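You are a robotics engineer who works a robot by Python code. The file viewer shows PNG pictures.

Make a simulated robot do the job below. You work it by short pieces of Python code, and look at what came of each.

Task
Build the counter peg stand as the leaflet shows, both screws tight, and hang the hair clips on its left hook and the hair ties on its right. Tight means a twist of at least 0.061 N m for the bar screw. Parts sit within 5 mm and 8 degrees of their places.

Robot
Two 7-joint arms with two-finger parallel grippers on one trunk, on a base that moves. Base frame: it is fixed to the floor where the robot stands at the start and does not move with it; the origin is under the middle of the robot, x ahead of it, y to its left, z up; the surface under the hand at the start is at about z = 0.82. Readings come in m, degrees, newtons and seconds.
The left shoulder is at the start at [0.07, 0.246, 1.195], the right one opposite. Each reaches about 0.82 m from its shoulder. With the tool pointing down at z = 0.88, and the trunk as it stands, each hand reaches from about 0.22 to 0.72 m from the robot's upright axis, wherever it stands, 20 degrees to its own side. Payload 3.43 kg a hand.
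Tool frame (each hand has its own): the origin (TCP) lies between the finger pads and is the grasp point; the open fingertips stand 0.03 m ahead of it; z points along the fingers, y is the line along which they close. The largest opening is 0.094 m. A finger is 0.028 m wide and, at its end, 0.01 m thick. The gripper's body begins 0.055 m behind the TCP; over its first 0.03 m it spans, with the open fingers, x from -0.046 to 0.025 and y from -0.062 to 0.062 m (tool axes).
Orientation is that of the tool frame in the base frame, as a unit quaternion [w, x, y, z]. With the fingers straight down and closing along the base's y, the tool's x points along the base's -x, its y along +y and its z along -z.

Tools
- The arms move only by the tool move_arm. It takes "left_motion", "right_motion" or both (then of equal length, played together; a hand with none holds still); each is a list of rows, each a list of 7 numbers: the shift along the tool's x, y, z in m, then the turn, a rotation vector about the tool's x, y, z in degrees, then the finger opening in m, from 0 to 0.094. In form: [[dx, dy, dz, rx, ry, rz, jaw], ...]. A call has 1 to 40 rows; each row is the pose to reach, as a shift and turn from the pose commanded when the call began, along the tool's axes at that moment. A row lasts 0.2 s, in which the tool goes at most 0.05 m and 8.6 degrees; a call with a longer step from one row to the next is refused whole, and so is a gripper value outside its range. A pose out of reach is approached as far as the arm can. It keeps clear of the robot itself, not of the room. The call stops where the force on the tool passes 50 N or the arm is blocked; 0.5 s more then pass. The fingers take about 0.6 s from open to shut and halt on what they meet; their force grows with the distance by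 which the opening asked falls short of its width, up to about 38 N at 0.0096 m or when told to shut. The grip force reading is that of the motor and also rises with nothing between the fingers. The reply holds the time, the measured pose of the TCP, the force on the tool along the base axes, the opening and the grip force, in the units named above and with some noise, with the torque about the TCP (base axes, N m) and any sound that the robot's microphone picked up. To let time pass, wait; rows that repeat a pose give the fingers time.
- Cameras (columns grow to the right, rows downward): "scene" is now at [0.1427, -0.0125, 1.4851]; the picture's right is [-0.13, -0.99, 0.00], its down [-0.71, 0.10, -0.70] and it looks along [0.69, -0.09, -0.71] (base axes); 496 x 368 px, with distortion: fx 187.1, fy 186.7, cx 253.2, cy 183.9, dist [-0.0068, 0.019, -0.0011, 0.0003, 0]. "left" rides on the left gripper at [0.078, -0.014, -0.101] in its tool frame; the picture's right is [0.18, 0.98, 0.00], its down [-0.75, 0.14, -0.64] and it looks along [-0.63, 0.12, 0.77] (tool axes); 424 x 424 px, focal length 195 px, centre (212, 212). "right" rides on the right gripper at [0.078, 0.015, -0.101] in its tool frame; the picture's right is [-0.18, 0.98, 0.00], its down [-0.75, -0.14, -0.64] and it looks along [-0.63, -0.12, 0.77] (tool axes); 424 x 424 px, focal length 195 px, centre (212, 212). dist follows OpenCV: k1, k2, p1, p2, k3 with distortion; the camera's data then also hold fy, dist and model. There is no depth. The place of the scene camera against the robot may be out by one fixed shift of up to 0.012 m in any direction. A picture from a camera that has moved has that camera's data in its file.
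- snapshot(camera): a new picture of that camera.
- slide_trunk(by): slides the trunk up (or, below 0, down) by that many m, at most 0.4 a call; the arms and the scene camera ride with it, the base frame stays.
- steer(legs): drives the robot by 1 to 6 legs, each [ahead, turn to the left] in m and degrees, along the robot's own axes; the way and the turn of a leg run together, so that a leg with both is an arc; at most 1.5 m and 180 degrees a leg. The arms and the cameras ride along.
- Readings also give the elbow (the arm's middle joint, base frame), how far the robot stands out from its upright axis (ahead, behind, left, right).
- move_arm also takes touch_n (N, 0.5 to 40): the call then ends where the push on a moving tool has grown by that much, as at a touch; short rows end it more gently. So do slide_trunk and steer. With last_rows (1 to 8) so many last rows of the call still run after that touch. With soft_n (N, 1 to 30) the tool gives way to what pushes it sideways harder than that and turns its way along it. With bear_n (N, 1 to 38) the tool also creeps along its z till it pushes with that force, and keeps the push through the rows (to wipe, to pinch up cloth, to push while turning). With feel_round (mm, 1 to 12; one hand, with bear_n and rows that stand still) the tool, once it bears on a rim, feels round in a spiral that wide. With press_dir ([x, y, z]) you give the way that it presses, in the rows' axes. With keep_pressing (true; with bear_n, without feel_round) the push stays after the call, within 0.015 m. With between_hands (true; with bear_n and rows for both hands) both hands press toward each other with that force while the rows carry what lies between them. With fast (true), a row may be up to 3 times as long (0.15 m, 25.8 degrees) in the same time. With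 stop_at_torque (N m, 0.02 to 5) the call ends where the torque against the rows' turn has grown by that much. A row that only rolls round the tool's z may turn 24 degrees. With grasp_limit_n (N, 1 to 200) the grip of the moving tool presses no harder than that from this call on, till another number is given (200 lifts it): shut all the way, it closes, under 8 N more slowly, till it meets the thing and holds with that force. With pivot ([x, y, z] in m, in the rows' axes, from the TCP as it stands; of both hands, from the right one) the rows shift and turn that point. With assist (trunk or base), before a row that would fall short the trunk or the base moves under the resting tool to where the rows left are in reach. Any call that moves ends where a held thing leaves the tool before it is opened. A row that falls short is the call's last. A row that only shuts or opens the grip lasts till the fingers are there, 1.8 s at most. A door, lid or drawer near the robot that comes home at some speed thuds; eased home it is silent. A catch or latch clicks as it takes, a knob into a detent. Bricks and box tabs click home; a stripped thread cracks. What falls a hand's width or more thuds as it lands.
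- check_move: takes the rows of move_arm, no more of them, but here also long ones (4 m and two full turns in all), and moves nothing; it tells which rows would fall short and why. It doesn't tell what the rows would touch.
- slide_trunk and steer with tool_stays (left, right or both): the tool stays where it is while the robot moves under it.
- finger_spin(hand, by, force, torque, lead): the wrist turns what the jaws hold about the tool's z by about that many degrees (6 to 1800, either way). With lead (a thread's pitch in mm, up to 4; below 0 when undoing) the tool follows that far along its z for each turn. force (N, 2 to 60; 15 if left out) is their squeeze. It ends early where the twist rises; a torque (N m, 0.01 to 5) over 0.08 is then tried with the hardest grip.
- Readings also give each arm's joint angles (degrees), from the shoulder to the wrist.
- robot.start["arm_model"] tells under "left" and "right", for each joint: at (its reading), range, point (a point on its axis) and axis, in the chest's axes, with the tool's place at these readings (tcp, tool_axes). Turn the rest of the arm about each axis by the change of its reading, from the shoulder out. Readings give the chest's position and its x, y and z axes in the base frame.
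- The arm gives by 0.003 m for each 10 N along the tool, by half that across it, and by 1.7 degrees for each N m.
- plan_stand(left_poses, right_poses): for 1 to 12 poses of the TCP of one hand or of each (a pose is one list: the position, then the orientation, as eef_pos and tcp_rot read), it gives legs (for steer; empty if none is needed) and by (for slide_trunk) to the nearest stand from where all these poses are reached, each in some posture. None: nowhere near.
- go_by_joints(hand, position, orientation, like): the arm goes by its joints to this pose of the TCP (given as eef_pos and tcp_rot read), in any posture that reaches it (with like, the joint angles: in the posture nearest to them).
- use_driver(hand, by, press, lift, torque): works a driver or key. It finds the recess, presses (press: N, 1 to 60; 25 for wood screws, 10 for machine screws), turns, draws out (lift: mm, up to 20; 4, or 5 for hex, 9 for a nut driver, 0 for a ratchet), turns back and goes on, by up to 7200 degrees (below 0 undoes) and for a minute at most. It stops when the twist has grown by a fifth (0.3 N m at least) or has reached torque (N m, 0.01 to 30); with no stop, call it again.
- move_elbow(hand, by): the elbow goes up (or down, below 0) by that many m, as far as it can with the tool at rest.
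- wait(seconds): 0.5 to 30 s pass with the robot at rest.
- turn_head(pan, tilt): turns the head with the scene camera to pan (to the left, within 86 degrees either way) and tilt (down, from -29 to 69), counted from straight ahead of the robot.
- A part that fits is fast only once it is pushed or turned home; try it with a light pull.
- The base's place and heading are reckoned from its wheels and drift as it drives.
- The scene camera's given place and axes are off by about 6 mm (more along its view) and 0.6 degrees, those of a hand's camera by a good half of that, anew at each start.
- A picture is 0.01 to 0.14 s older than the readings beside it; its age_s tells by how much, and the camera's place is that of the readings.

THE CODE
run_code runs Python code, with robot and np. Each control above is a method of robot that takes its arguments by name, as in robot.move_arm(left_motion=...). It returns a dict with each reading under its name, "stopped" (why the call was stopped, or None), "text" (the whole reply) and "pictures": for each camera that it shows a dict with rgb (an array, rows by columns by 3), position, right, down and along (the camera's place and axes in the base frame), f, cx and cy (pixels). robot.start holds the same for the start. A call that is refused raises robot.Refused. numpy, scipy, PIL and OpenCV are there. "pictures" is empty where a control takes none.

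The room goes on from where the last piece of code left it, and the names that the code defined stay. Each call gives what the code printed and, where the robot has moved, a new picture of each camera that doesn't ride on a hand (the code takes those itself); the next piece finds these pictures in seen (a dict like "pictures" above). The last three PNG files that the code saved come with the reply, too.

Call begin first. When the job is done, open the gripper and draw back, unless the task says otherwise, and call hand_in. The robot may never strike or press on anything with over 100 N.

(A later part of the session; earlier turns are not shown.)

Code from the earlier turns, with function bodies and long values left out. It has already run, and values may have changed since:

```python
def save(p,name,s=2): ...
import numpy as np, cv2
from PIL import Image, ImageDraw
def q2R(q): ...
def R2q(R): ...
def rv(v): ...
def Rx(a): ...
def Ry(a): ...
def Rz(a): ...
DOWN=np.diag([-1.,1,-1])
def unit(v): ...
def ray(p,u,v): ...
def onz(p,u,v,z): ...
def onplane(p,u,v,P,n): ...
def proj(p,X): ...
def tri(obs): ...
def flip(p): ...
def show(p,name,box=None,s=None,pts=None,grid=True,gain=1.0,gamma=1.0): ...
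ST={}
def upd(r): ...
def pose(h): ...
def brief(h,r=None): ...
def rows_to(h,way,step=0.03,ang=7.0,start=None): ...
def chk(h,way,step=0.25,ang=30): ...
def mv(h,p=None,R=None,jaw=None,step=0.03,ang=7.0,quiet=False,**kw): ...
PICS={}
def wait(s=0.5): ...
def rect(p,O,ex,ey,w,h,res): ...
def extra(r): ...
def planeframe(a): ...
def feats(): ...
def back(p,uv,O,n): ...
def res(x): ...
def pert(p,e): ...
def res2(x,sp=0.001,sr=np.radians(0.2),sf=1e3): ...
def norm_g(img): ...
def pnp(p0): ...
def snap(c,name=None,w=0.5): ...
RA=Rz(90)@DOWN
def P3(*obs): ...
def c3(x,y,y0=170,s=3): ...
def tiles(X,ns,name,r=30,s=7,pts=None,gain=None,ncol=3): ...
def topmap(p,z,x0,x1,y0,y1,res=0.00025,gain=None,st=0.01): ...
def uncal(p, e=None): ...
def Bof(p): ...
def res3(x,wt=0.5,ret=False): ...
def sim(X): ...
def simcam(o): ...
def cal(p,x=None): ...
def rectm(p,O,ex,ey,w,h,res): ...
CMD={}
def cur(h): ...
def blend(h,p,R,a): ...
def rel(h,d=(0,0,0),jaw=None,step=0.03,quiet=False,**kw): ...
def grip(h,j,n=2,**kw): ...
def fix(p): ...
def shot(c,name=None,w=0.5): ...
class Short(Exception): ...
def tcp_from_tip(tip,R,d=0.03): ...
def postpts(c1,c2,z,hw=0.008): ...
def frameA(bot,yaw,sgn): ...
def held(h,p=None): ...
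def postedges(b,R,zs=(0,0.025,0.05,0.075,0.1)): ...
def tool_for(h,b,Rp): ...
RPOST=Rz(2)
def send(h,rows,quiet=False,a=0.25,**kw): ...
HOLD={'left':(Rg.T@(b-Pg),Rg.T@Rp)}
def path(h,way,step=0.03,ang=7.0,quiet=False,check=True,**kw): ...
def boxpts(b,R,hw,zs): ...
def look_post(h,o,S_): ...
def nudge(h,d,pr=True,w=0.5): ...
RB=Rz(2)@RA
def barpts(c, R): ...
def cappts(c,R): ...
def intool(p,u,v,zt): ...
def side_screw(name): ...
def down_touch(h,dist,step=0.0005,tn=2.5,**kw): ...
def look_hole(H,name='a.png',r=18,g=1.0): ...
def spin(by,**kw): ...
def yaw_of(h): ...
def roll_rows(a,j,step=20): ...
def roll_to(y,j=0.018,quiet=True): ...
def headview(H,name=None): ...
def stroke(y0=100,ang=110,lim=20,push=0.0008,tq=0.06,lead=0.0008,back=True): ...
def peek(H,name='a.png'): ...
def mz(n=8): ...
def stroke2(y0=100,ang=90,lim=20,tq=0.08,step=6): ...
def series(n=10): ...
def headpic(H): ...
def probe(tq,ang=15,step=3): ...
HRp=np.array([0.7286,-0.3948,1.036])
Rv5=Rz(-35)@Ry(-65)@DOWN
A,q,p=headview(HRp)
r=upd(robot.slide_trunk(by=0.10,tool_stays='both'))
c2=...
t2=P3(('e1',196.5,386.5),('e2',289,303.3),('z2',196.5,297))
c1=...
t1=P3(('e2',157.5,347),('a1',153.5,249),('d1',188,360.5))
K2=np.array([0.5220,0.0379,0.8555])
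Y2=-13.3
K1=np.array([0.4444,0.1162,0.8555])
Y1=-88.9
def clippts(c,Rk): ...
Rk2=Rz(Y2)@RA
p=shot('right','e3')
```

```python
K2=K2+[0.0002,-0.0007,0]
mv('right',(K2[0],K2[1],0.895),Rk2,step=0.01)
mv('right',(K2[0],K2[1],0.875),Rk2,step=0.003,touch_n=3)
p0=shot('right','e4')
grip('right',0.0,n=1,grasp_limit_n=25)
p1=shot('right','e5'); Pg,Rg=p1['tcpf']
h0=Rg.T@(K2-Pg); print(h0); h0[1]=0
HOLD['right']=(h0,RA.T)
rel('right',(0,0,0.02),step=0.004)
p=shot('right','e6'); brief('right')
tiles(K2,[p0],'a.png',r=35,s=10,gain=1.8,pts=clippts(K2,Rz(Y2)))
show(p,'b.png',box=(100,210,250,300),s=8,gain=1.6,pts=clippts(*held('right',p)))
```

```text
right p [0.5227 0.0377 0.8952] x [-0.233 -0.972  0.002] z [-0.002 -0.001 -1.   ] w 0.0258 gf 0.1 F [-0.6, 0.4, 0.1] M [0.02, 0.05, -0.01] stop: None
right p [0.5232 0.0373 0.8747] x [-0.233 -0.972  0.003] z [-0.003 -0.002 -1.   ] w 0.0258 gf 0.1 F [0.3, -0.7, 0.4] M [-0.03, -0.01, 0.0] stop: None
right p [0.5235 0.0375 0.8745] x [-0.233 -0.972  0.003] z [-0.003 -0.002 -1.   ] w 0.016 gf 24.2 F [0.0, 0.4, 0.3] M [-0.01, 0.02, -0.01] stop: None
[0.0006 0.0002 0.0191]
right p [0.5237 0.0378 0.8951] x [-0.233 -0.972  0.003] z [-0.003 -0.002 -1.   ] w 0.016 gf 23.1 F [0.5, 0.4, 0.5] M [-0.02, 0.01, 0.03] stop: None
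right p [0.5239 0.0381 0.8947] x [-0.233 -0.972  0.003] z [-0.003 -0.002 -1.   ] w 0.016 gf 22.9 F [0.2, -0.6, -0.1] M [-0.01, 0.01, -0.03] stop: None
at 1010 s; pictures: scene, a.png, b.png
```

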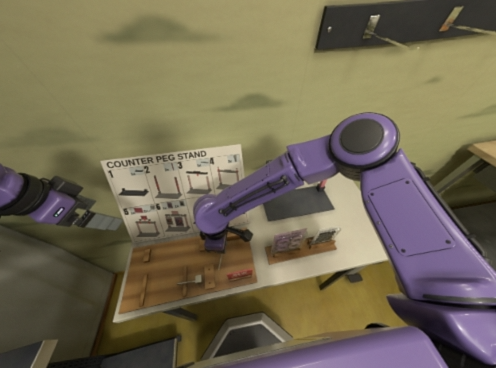

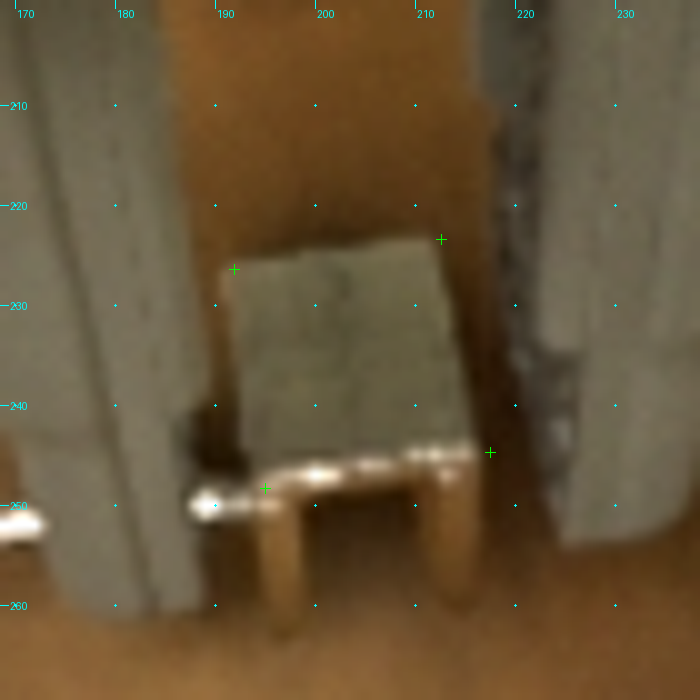

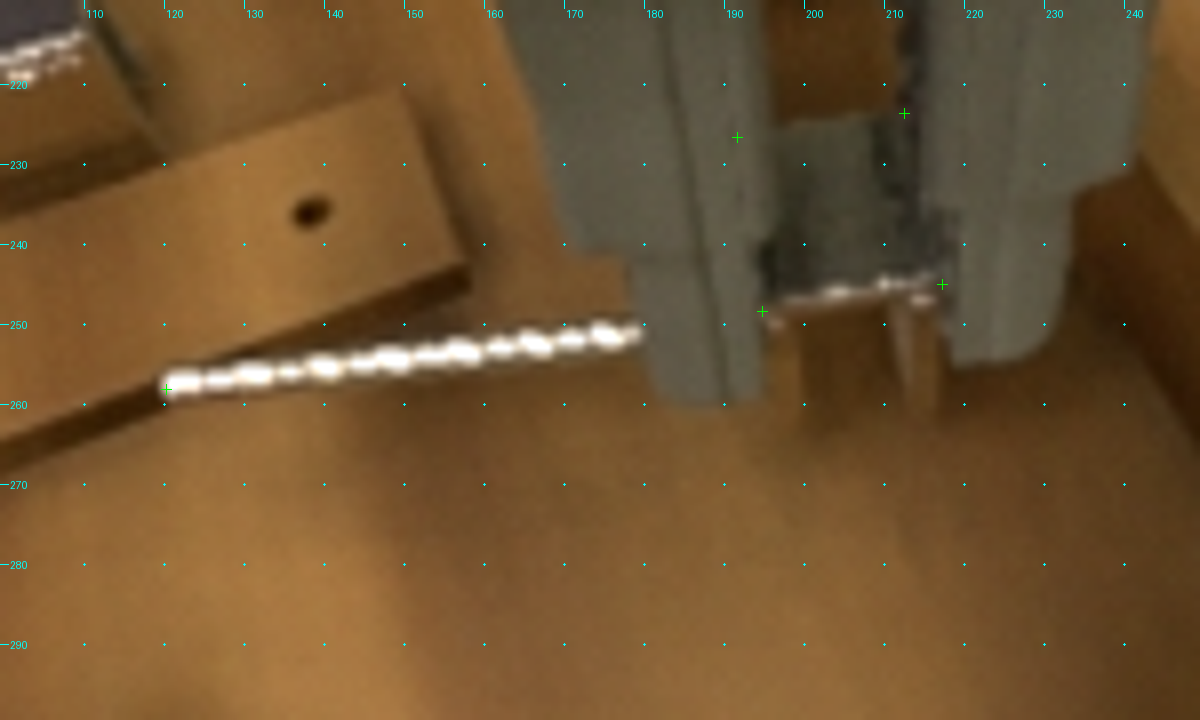

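```python
rel('right',(0,0,0.12),step=0.012)
path('right',[((0.58,-0.08,1.09),RB),((0.64,-0.25,1.095),RB)],step=0.015)
r=upd(robot.slide_trunk(by=-0.07,tool_stays='both')); CMD['right']=pose('right'); CMD['left']=pose('left'); print(ST['right_elbow'])
BC=np.array([0.7242,-0.2749,1.036])
SEAT={'R':BC+Rz(2)@[0,-0.0624,0],'L':BC+Rz(2)@[0,0.0624,0]}
path('right',[tool_for('right',SEAT['R']+[-0.03,0.03,0.04],RPOST),tool_for('right',SEAT['R']+[0,0.03,0.045],RPOST)],step=0.012)
print(ST['right_elbow'])
q=shot('right','i1')
show(q,'a.png',box=(160,220,270,380),s=7,gain=2.0,pts=barpts(BC,Rz(2)))
Rv6=Rz(-20)@Ry(-68)@DOWN
r=chk('left',[((0.60,0.0,1.09),Rz(-45)@Ry(-60)@DOWN),((0.605,-0.2,1.08),Rv6),((0.615,-0.305,1.07),Rv6)],step=0.1)
```

```text
right p [0.5238 0.0373 1.0149] x [-0.233 -0.972  0.003] z [-0.003 -0.002 -1.   ] w 0.016 gf 22.5 F [-0.4, 0.1, 0.6] M [-0.03, 0.01, -0.02] stop: None
right p [ 0.6388 -0.2502  1.0935] x [ 0.034 -0.999 -0.004] z [-0.001  0.004 -1.   ] w 0.016 gf 23.1 F [0.3, 0.2, -0.9] M [0.0, 0.01, -0.01] stop: None
[0.3693, -0.4496, 1.2515]
right p [ 0.7259 -0.306   1.0994] x [ 0.034 -0.999 -0.001] z [ 0.004  0.001 -1.   ] w 0.016 gf 23.1 F [0.3, -0.3, -0.4] M [-0.01, 0.0, 0.01] stop: None
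[0.4104, -0.4173, 1.2442]
left hand would fall short: row 9 (row 9: joint 2 at its end (1 is at the shoulder); short by 0.018 m and 0.0 degrees; no clear posture reaches the last pose from here; it does with the tool turned by [-5.0, 2.0, -14.0] degrees about the base axes; with assist the robot looks for a place from which the rows are in reach)
at 1022 s; pictures: scene, a.png
```

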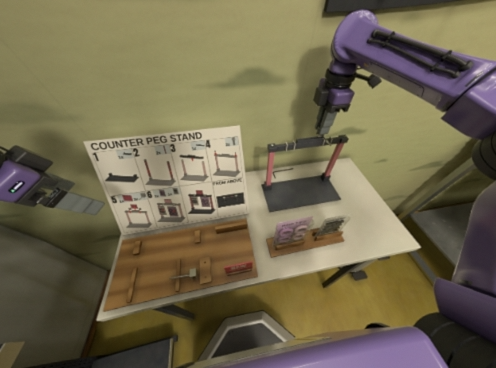

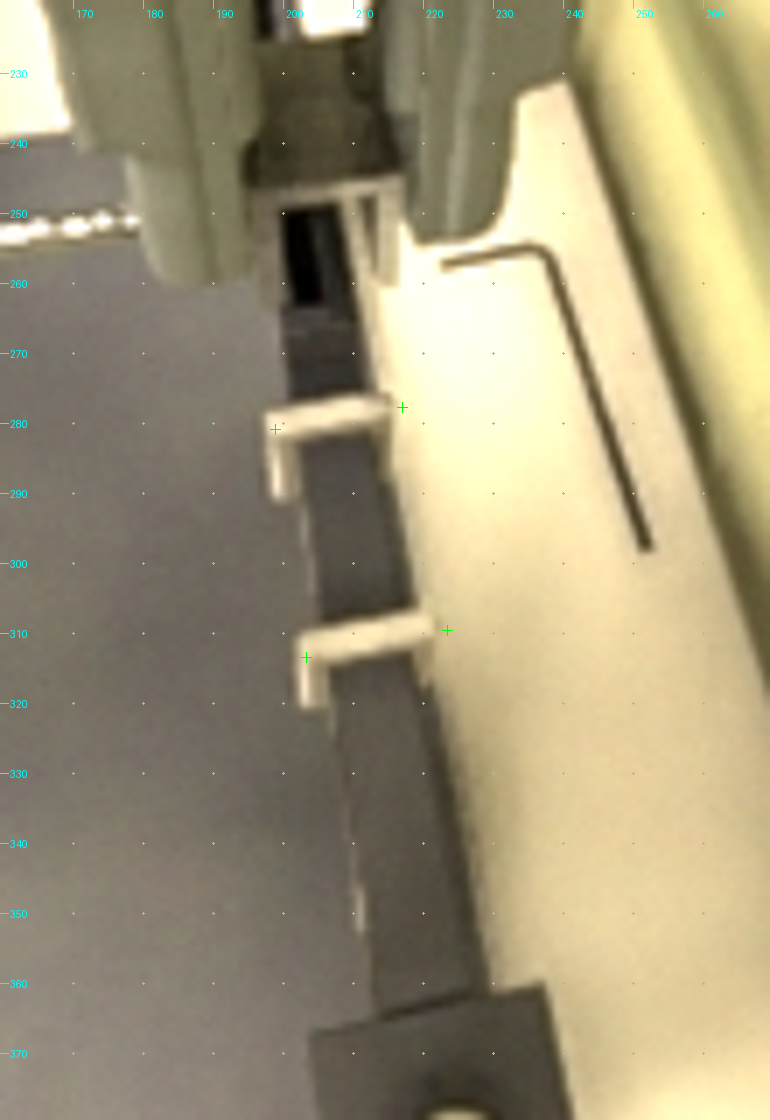

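```python
r1=onz(q,206.6,279.0,1.0385); r2=onz(q,212,310.7,1.0385); seat=(r1+r2)/2; print(r1,r2,seat,SEAT['R'])
path('left',[((0.60,0.0,1.09),Rz(-45)@Ry(-60)@DOWN),((0.605,-0.2,1.08),Rv5),((0.615,-0.265,1.07),Rv5)])
c,Rk=held('right',q); d=seat-c; d[2]=(1.0385+0.003+0.0275)-c[2]; print(d)
rel('right',d,step=0.01)
def look_clip(seat,name='a.png'):
    q=shot('right','n1'); p=shot('left','n2'); c,Rk=held('right',q); print('clip top',c,ST['right_contact_force'],ST['right_moment'])
    q=dict(q); q['rgb']=np.clip(q['rgb']*1.9,0,255).astype(np.uint8)
    tiles(seat+[0,0,0.003],[q,p],name,r=26,s=12,gain=1.0,pts=[seat])
look_clip(seat)
```

```text
[ 0.7248 -0.324   1.0385] [ 0.7258 -0.3495  1.0385] [ 0.7253 -0.3367  1.0385] [ 0.7264 -0.3373  1.036 ]
left p [ 0.612  -0.2662  1.0685] x [-0.348  0.246 -0.905] z [ 0.741 -0.52  -0.426] w 0.0939 gf 0.0 F [-0.4, 0.3, -0.4] M [0.0, 0.01, -0.02] stop: None
[-0.0007 -0.0298 -0.0115]
right p [ 0.7253 -0.3377  1.0876] x [ 0.037 -0.999  0.   ] z [ 0.006  0.    -1.   ] w 0.016 gf 23.3 F [-0.4, -0.5, -0.4] M [0.04, 0.01, -0.02] stop: None
clip top [ 0.726  -0.3378  1.0688] [0.0, -1.0, -0.1] [0.0, 0.01, -0.01]
at 1029 s; pictures: scene, a.png
```

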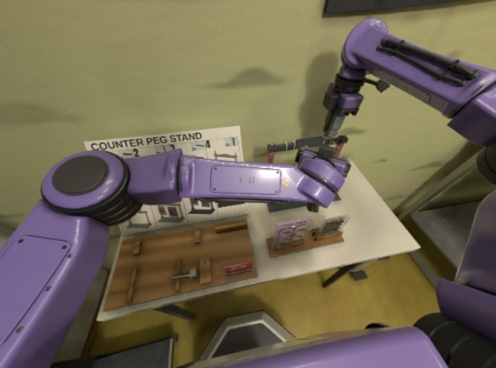

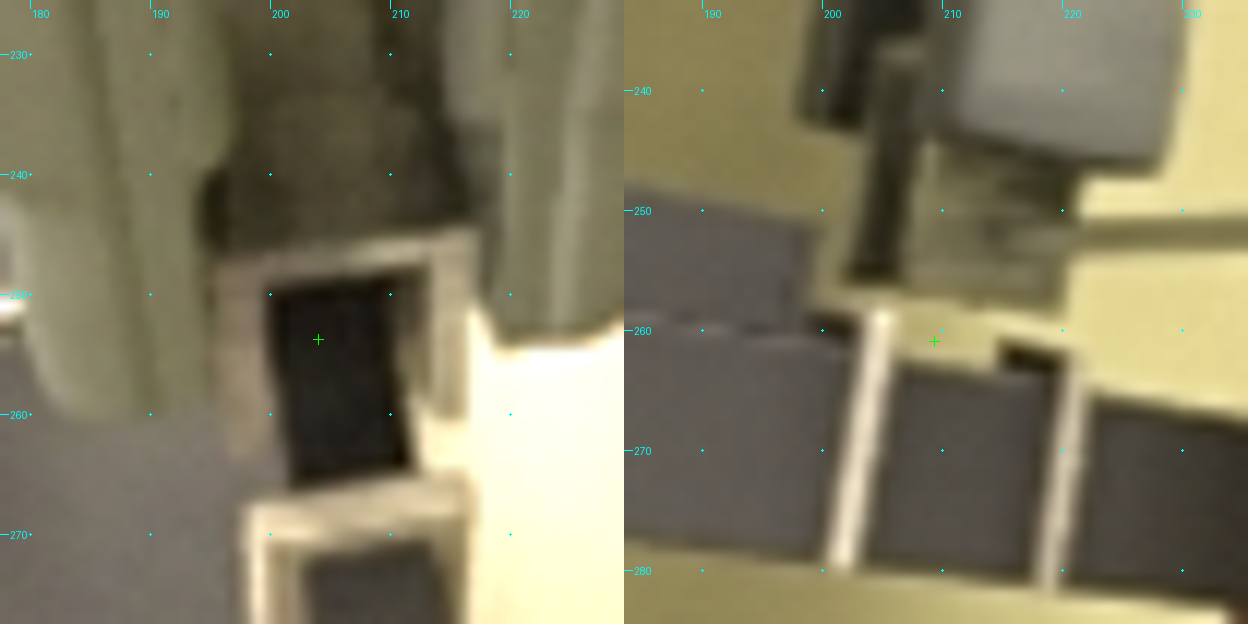

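```python
down_touch('right',0.0175,step=0.0007,tn=3)
look_clip(seat)
```

```text
right p [ 0.7256 -0.3364  1.0704] x [ 0.037 -0.999  0.   ] z [ 0.006  0.    -1.   ] w 0.016 gf 23.8 F [0.2, -0.2, 0.0] M [0.02, 0.01, 0.0] stop: None
clip top [ 0.7256 -0.3368  1.0519] [0.2, 0.1, 0.6] [0.01, 0.0, -0.04]
at 1036 s; pictures: scene, a.png
```

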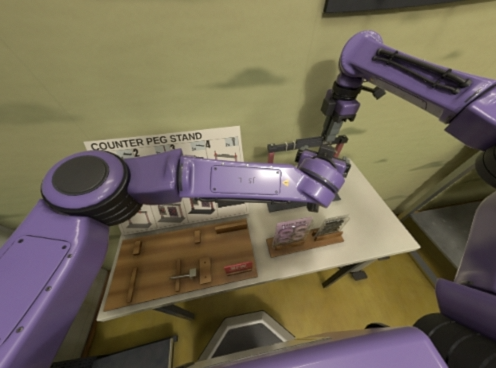

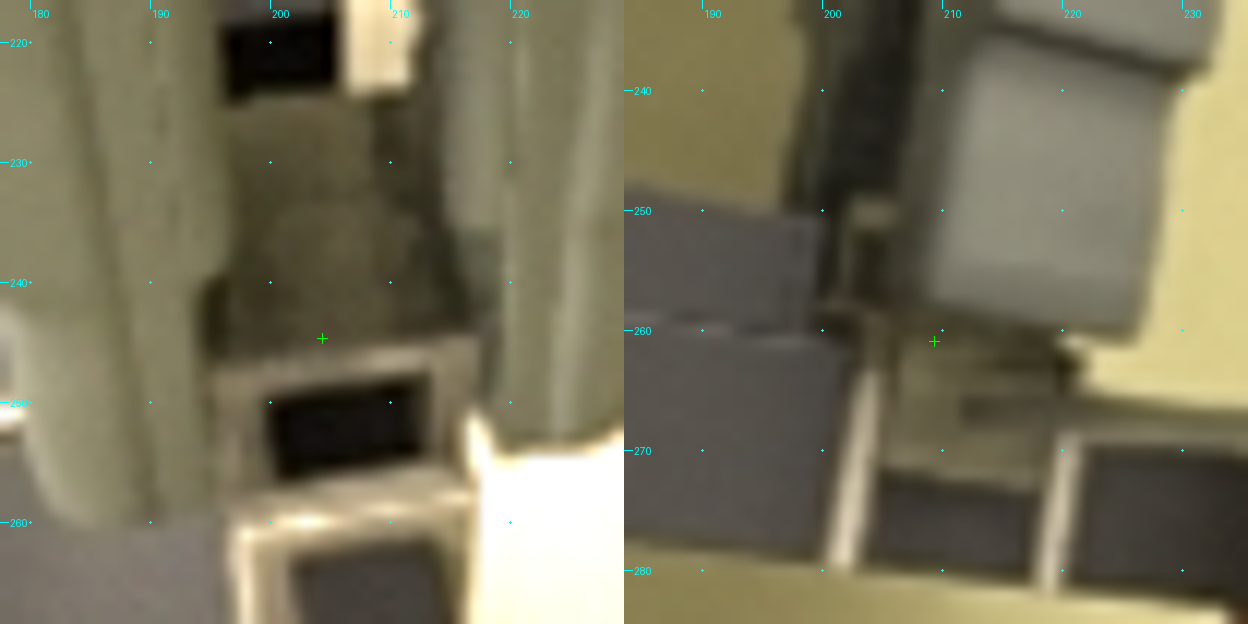

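```python
down_touch('right',0.015,step=0.0006,tn=4)
look_clip(seat)
```

```text
right p [ 0.725  -0.3366  1.0692] x [ 0.037 -0.999  0.   ] z [ 0.006  0.    -1.   ] w 0.016 gf 23.3 F [0.4, 0.6, 0.5] M [-0.01, 0.01, 0.0] stop: stopped in row 7 (right hand): the force on the tool changed by as much as was asked; the commanded pose now lies on the row's line, as far along as the tool got
  >> stopped in row 7 (right hand): the force on the tool changed by as much as was asked; the commanded pose now lies on the row's line, as far along as the tool got
clip top [ 0.725  -0.3372  1.0502] [-0.1, 1.2, 0.8] [0.01, -0.02, 0.01]
at 1039 s; pictures: scene, a.png
```

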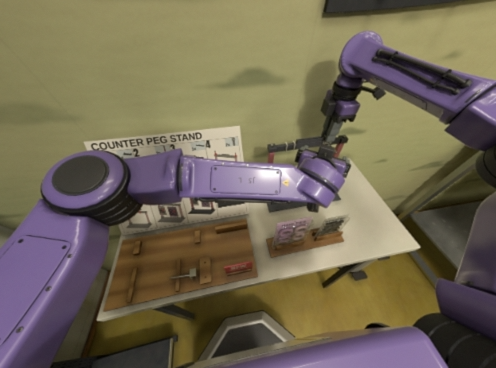

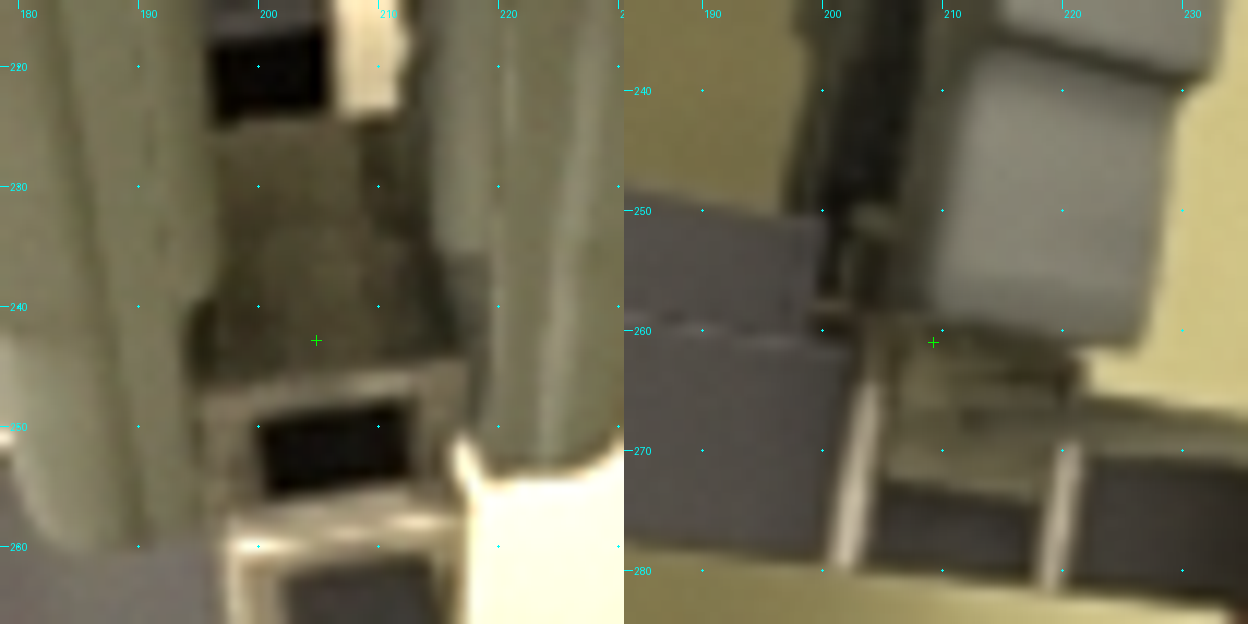

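```python
grip('right',0.028,n=2)
rel('right',(0,0,0.02),step=0.007)
look_clip(seat)
```

```text
right p [ 0.7251 -0.3369  1.0689] x [ 0.037 -0.999  0.   ] z [ 0.006  0.    -1.   ] w 0.0282 gf 0.0 F [0.5, -0.3, -0.4] M [-0.01, 0.0, 0.01] stop: None
right p [ 0.7263 -0.338   1.0889] x [ 0.037 -0.999  0.   ] z [ 0.006  0.    -1.   ] w 0.0282 gf 0.1 F [-0.1, 1.1, -1.1] M [0.02, 0.01, 0.03] stop: None
clip top [ 0.7267 -0.3377  1.0701] [0.2, 0.3, 0.2] [0.03, 0.01, 0.01]
at 1041 s; pictures: scene, a.png
```

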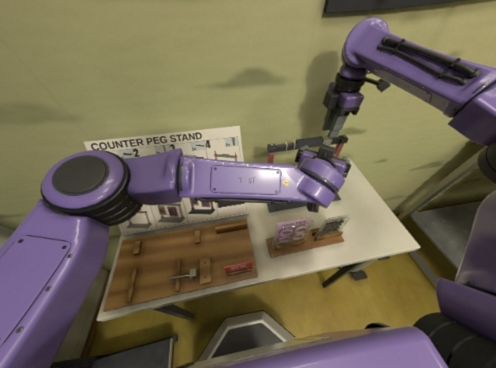

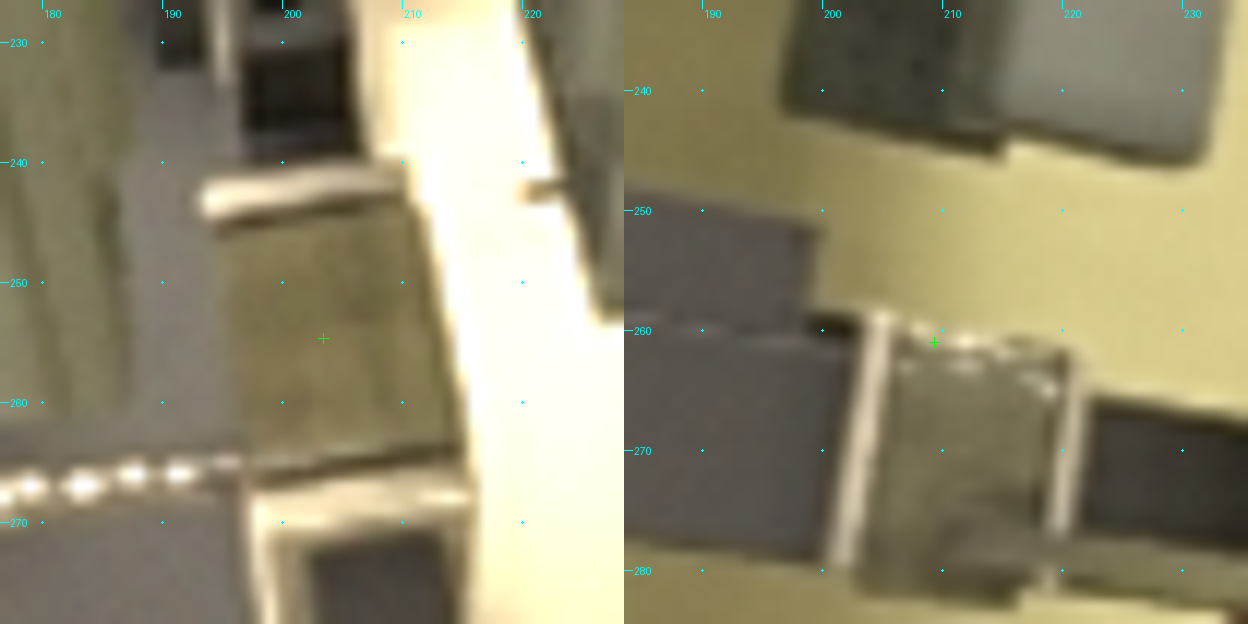

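```python
path('left',[((0.60,-0.18,1.08),Rv5),((0.60,0.0,1.09),Rz(-45)@Ry(-60)@DOWN),((0.56,0.38,1.10),Rz(-40)@Ry(-20)@DOWN)])
Rk1=Rz(Y1)@RA
path('right',[((0.72,-0.32,1.10),RB),((0.62,-0.22,1.10),RB),((0.54,0.0,1.05),Rz(30)@DOWN),((K1[0]+0.02,K1[1],0.93),Rk1,0.026)])
mv('right',(K1[0]+0.02,K1[1],0.90),Rk1)
p=shot('right','e3'); show(p,'a.png',box=(110,220,260,330),s=8,gain=1.5,pts=clippts(K1,Rz(Y1)))
```

```text
left p [0.5593 0.3801 1.0999] x [-0.718  0.607 -0.341] z [ 0.258 -0.223 -0.94 ] w 0.0939 gf 0.0 F [-0.4, -0.1, -0.2] M [-0.01, 0.03, 0.0] stop: None
right p [0.4622 0.1161 0.9318] x [-1.    -0.022  0.002] z [-0.002 -0.004 -1.   ] w 0.0264 gf 0.0 F [0.2, 0.2, -0.7] M [-0.02, -0.02, 0.02] stop: None
right p [0.4646 0.1177 0.9011] x [-1.    -0.022  0.   ] z [ 0.    -0.002 -1.   ] w 0.0264 gf 0.2 F [0.6, 0.1, 0.5] M [0.04, -0.06, -0.01] stop: None
at 1053 s; pictures: scene, a.png
```

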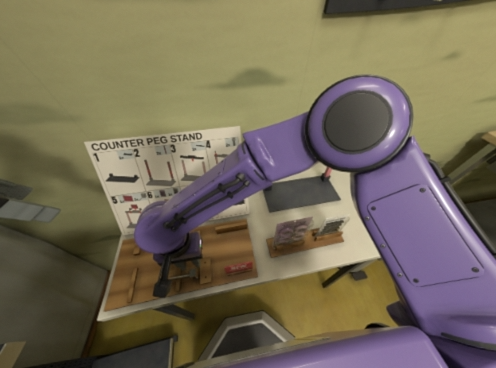

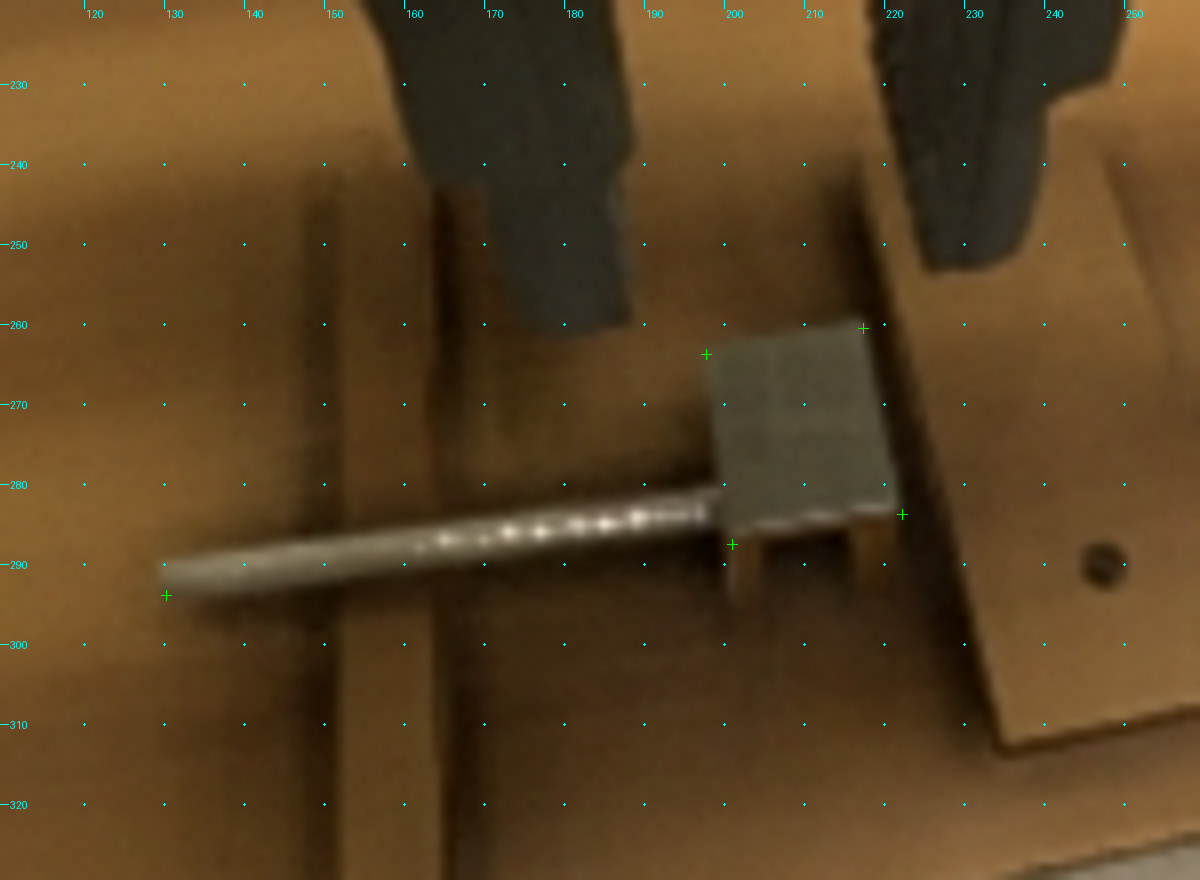

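```python
K1=K1+[0.0008,0.0002,0]; Y1=-89.3; Rk1=Rz(Y1)@RA
mv('right',(K1[0],K1[1],0.895),Rk1,step=0.01)
mv('right',(K1[0],K1[1],0.8755),Rk1,step=0.003,touch_n=3)
grip('right',0.0,n=1,grasp_limit_n=25)
p1=shot('right','e5'); Pg,Rg=p1['tcpf']
h0=Rg.T@(K1-Pg); print(h0); h0[1]=0
HOLD['right']=(h0,RA.T)
rel('right',(0,0,0.025),step=0.004)
p=shot('right','e7'); brief('right')
show(p,'a.png',box=(100,210,250,300),s=8,gain=1.8,pts=clippts(*held('right',p)))
rel('right',(0,0,0.09),step=0.012)
path('right',[((0.57,-0.05,1.09),Rz(50)@DOWN),((0.64,-0.18,1.10),RB)],step=0.015)
path('right',[tool_for('right',SEAT['L']+[-0.001,0.03,0.045],RPOST)],step=0.012)
q=shot('right','i1')
show(q,'b.png',box=(160,220,270,380),s=7,gain=2.0,pts=barpts(BC,Rz(2)))
```

```text
right p [0.4458 0.116  0.8956] x [-1.    -0.012  0.002] z [-0.002 -0.    -1.   ] w 0.0264 gf 0.0 F [-0.2, -0.6, 0.9] M [-0.01, -0.03, 0.04] stop: None
right p [0.4457 0.1175 0.8761] x [-1.    -0.012  0.002] z [-0.002 -0.    -1.   ] w 0.0264 gf 0.2 F [-0.1, -0.8, -0.7] M [-0.03, 0.0, 0.0] stop: None
right p [0.4458 0.1177 0.8758] x [-1.    -0.012  0.002] z [-0.002 -0.    -1.   ] w 0.0162 gf 22.0 F [0.3, -0.3, 0.5] M [-0.01, -0.04, 0.0] stop: None
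[ 0.0005 -0.0016  0.0203]
right p [0.4438 0.1184 0.9004] x [-1.    -0.012  0.002] z [-0.002 -0.    -1.   ] w 0.0162 gf 21.8 F [0.0, -0.1, -0.9] M [0.0, -0.02, -0.03] stop: None
right p [0.4439 0.1185 0.9006] x [-1.    -0.012  0.002] z [-0.002 -0.    -1.   ] w 0.0162 gf 21.8 F [-0.1, -1.0, 0.1] M [-0.01, 0.01, -0.02] stop: None
right p [0.4454 0.1181 0.9898] x [-1.    -0.012  0.002] z [-0.002 -0.    -1.   ] w 0.0162 gf 22.1 F [0.0, -0.1, 0.3] M [-0.03, 0.04, 0.01] stop: None
right p [ 0.6404 -0.1811  1.1009] x [ 0.034 -0.999 -0.003] z [-0.     0.003 -1.   ] w 0.0162 gf 21.7 F [-0.6, 0.5, -1.1] M [0.02, -0.01, 0.01] stop: None
right p [ 0.721  -0.1833  1.1012] x [ 0.034 -0.999 -0.003] z [-0.003  0.003 -1.   ] w 0.0162 gf 22.1 F [-0.2, -0.8, -0.5] M [-0.01, 0.01, 0.0] stop: None
at 1070 s; pictures: scene, a.png, b.png
```

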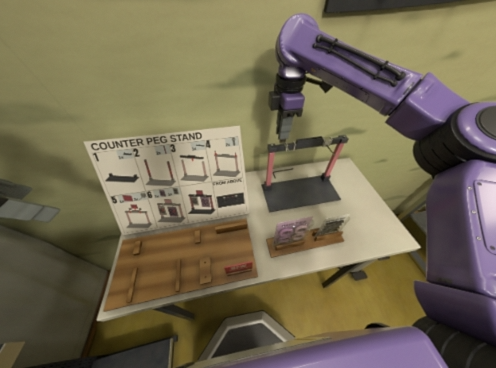

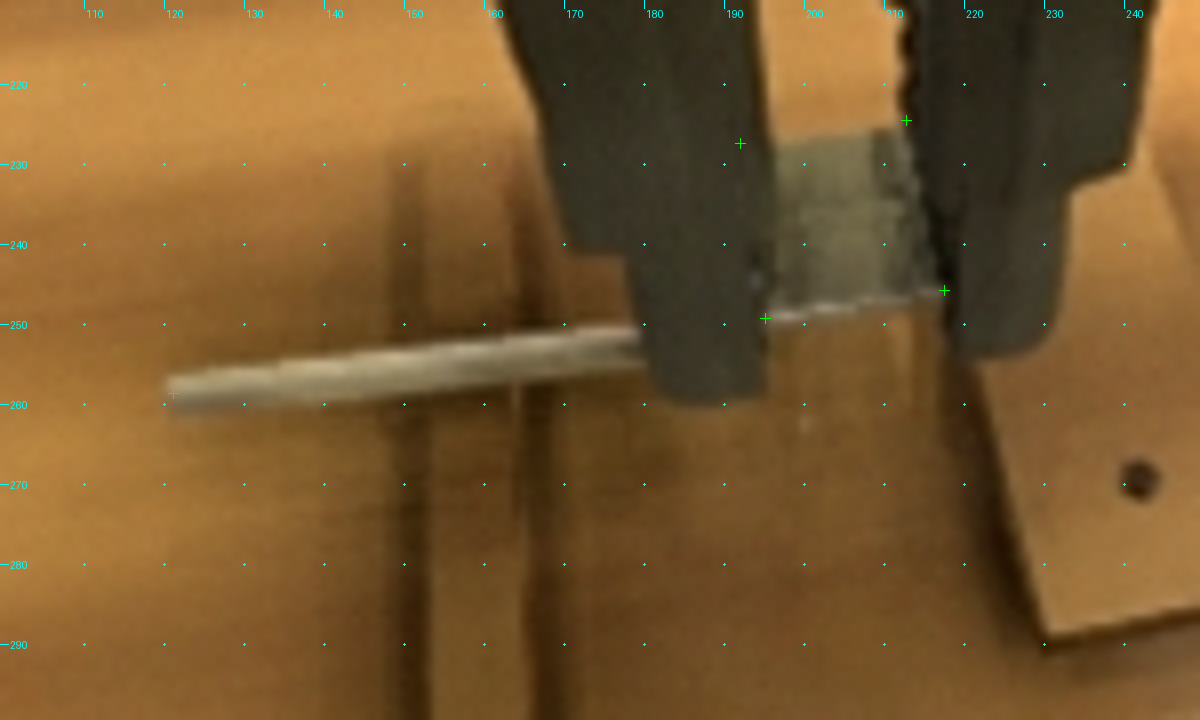

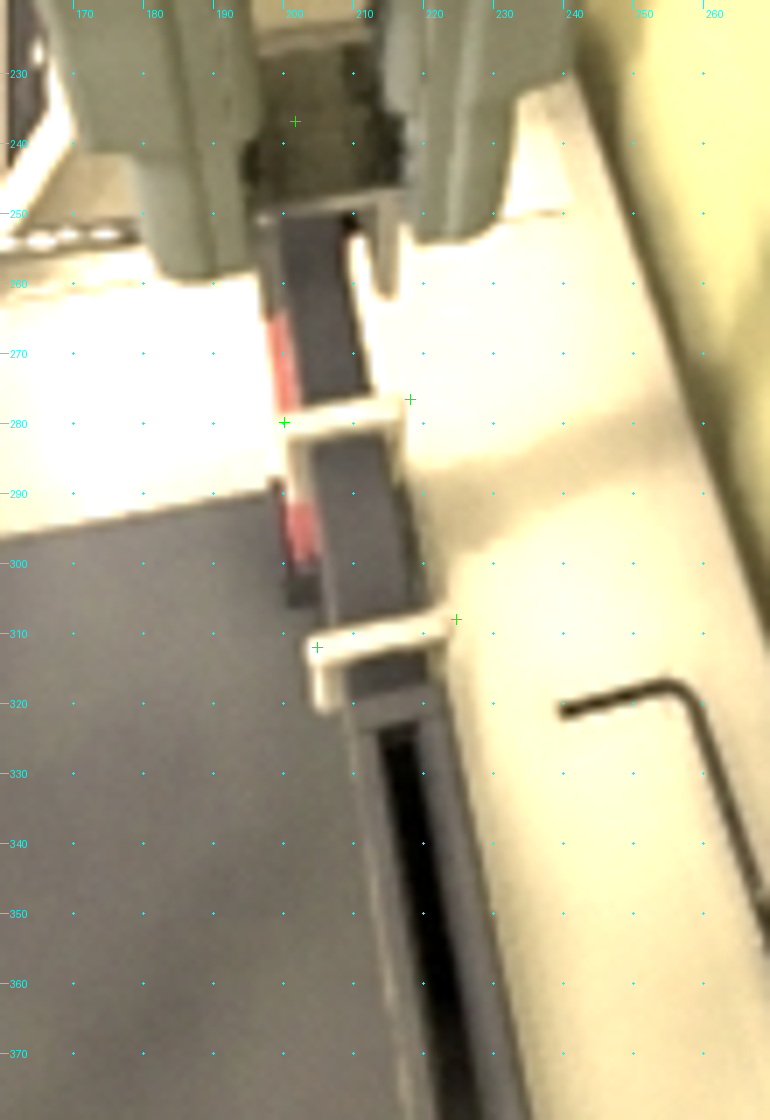

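```python
h0=HOLD['right'][0]; h0[0]=0.0011
r1=onz(q,207.7,279.2,1.0385); r2=onz(q,213.3,311,1.0385); seatL=(r1+r2)/2; print(r1,r2,seatL,SEAT['L'])
Rv7=Rz(-15)@Ry(-66)@DOWN
path('left',[((0.60,0.05,1.09),Rz(-40)@Ry(-60)@DOWN),((0.605,-0.10,1.08),Rv7),((0.605,-0.185,1.07),Rv7)])
c,Rk=held('right',q); d=seatL-c; d[2]=(1.0385+0.003+0.0275)-c[2]; print(d)
rel('right',d,step=0.01)
look_clip(seatL)
```

```text
[ 0.7202 -0.2003  1.0385] [ 0.7212 -0.226   1.0385] [ 0.7207 -0.2131  1.0385] [ 0.722  -0.2125  1.036 ]
left p [ 0.6041 -0.1833  1.0693] x [-0.396  0.11  -0.912] z [ 0.881 -0.236 -0.411] w 0.0939 gf 0.1 F [-0.2, -0.4, -0.5] M [0.0, 0.0, 0.01] stop: None
[ 0.     -0.03   -0.0113]
right p [ 0.7213 -0.2133  1.0899] x [ 0.031 -1.    -0.003] z [-0.003  0.003 -1.   ] w 0.0162 gf 21.9 F [-0.1, -0.5, 0.0] M [0.02, 0.03, 0.01] stop: None
clip top [ 0.7209 -0.2142  1.0698] [0.5, 0.0, -0.1] [0.02, 0.05, 0.02]
at 1077 s; pictures: scene, a.png
```

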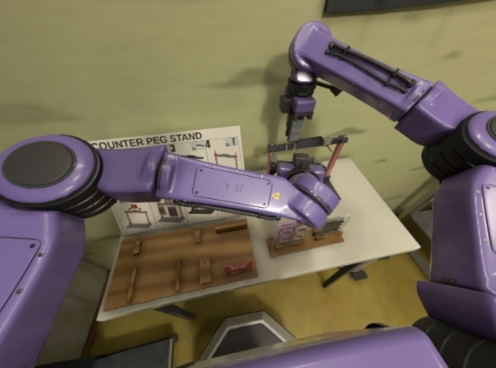

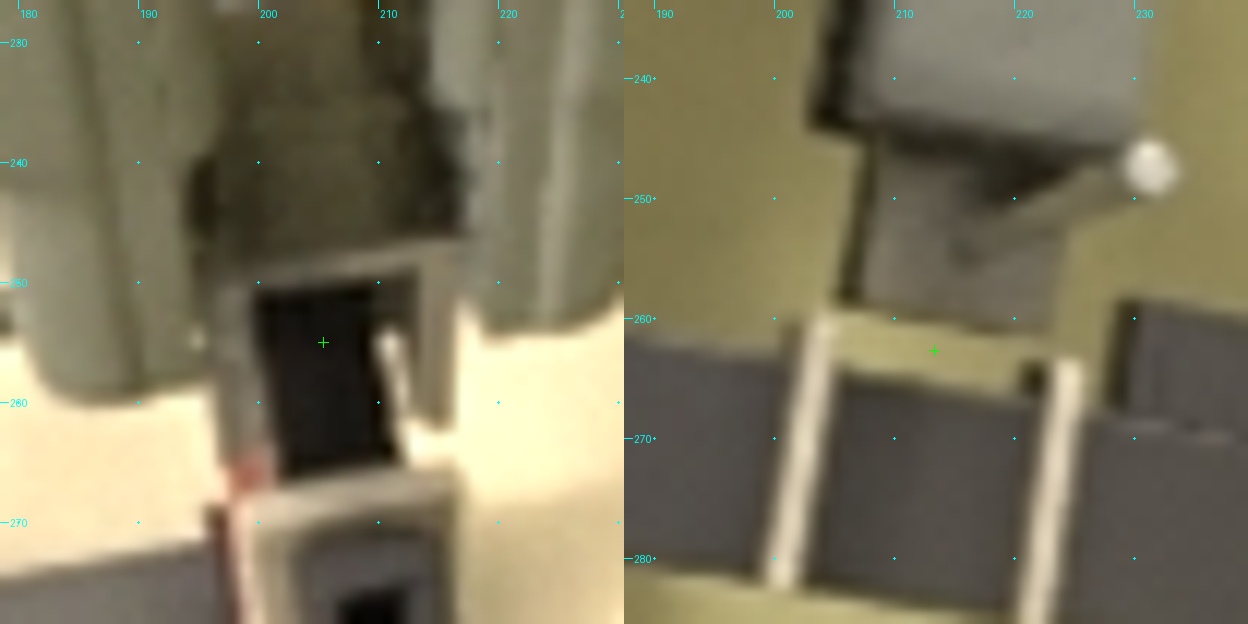

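```python
nudge('right',(0,0.0006,0))
r=down_touch('right',0.0196,step=0.0007,tn=3)
q=shot('right'); c,Rk=held('right',q); print(c)
if c[2]<1.053:
    grip('right',0.028,n=2); rel('right',(0,0,0.02),step=0.007)
look_clip(seatL)
```

```text
[ 0.7212 -0.2131  1.09  ] [1.1, -0.8, 0.1] [0.01, 0.02, -0.02] 0.0162 
right p [ 0.7218 -0.2126  1.0698] x [ 0.034 -0.999 -0.001] z [-0.004  0.001 -1.   ] w 0.0162 gf 22.0 F [1.0, -0.4, -0.6] M [-0.01, 0.01, 0.0] stop: None
[ 0.7217 -0.2133  1.0501]
right p [ 0.7214 -0.2128  1.0694] x [ 0.034 -0.999 -0.001] z [-0.004  0.001 -1.   ] w 0.0282 gf 0.1 F [-0.5, -0.8, -0.2] M [0.01, 0.0, -0.02] stop: None
right p [ 0.7227 -0.2132  1.0906] x [ 0.034 -0.999 -0.001] z [-0.004  0.001 -1.   ] w 0.0282 gf 0.1 F [0.5, -0.4, -0.2] M [-0.01, 0.0, -0.02] stop: None
clip top [ 0.7213 -0.2141  1.0706] [-0.8, -0.1, 0.0] [0.01, -0.01, 0.02]
at 1087 s; pictures: scene, a.png
```

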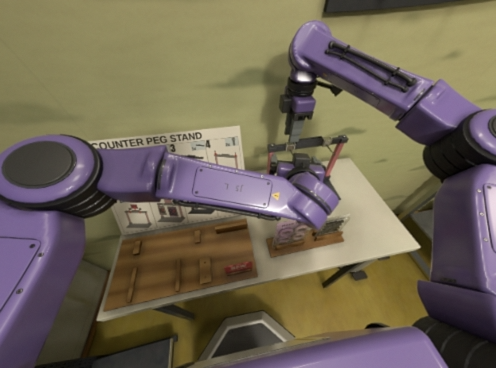

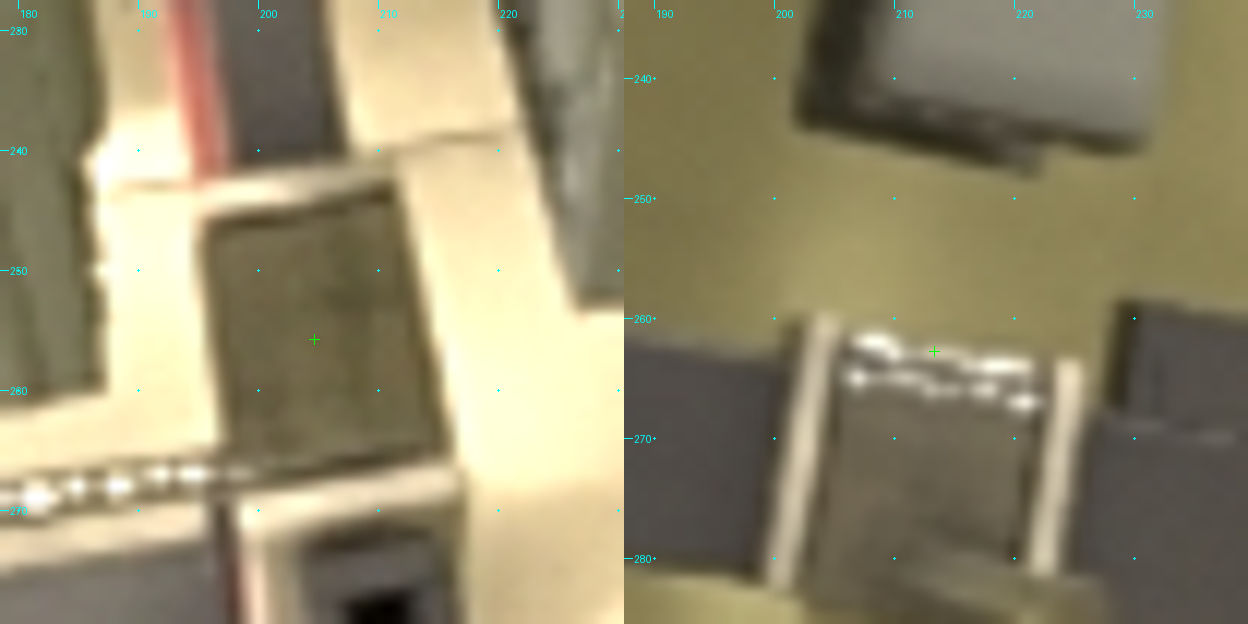

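```python
path('left',[((0.60,-0.08,1.08),Rv7),((0.60,0.05,1.09),Rz(-40)@Ry(-60)@DOWN),((0.56,0.38,1.10),Rz(-40)@Ry(-20)@DOWN)])
mv('right',(0.722,-0.22,1.095),RB,jaw=0.03); q=shot('right','j1')
mv('right',(0.73,-0.26,1.10),Rz(10)@DOWN); q2=shot('right','j2')
Image.fromarray(np.vstack([topmap('j1',1.046,0.70,0.745,-0.335,-0.215,res=0.0001,gain=2.2,st=0.005),topmap('j2',1.046,0.70,0.745,-0.335,-0.215,res=0.0001,gain=2.2,st=0.005)])).save('a.png')
Rsg=Rz(2.2)@RA
path('right',[((0.62,-0.18,1.10),Rz(40)@DOWN),((0.50,-0.02,1.05),Rsg),((0.44,0.03,0.945),Rsg,0.02)])
q=shot('right','j3')
Image.fromarray(np.vstack([topmap('j3',0.8845,0.415,0.455,-0.07,0.05,res=0.0001,gain=1.5,st=0.005),topmap('e1',0.8845,0.415,0.455,-0.07,0.05,res=0.0001,gain=1.5,st=0.005)])).save('b.png')
show(q,'c.png',box=(150,220,270,380),s=6,gain=1.5)
```

```text
left p [0.5592 0.379  1.0988] x [-0.718  0.603 -0.346] z [ 0.264 -0.224 -0.938] w 0.0939 gf 0.0 F [0.0, 0.3, 0.1] M [0.04, 0.01, 0.02] stop: None
right p [ 0.7219 -0.2197  1.0956] x [ 0.034 -0.999  0.   ] z [ 0.003  0.    -1.   ] w 0.0302 gf 0.1 F [0.4, -0.5, -0.2] M [0.02, -0.01, 0.0] stop: None
right p [ 0.73   -0.2591  1.1003] x [-0.985 -0.173  0.   ] z [ 0.    -0.002 -1.   ] w 0.0302 gf 0.1 F [0.4, 0.5, -0.8] M [0.01, -0.03, -0.02] stop: None
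right p [0.4382 0.0301 0.9448] x [ 0.042 -0.999  0.004] z [ 0.002 -0.004 -1.   ] w 0.0203 gf 0.1 F [-0.1, -0.3, 0.3] M [-0.01, -0.02, -0.01] stop: None
at 1102 s; pictures: scene, a.png, b.png, c.png
```

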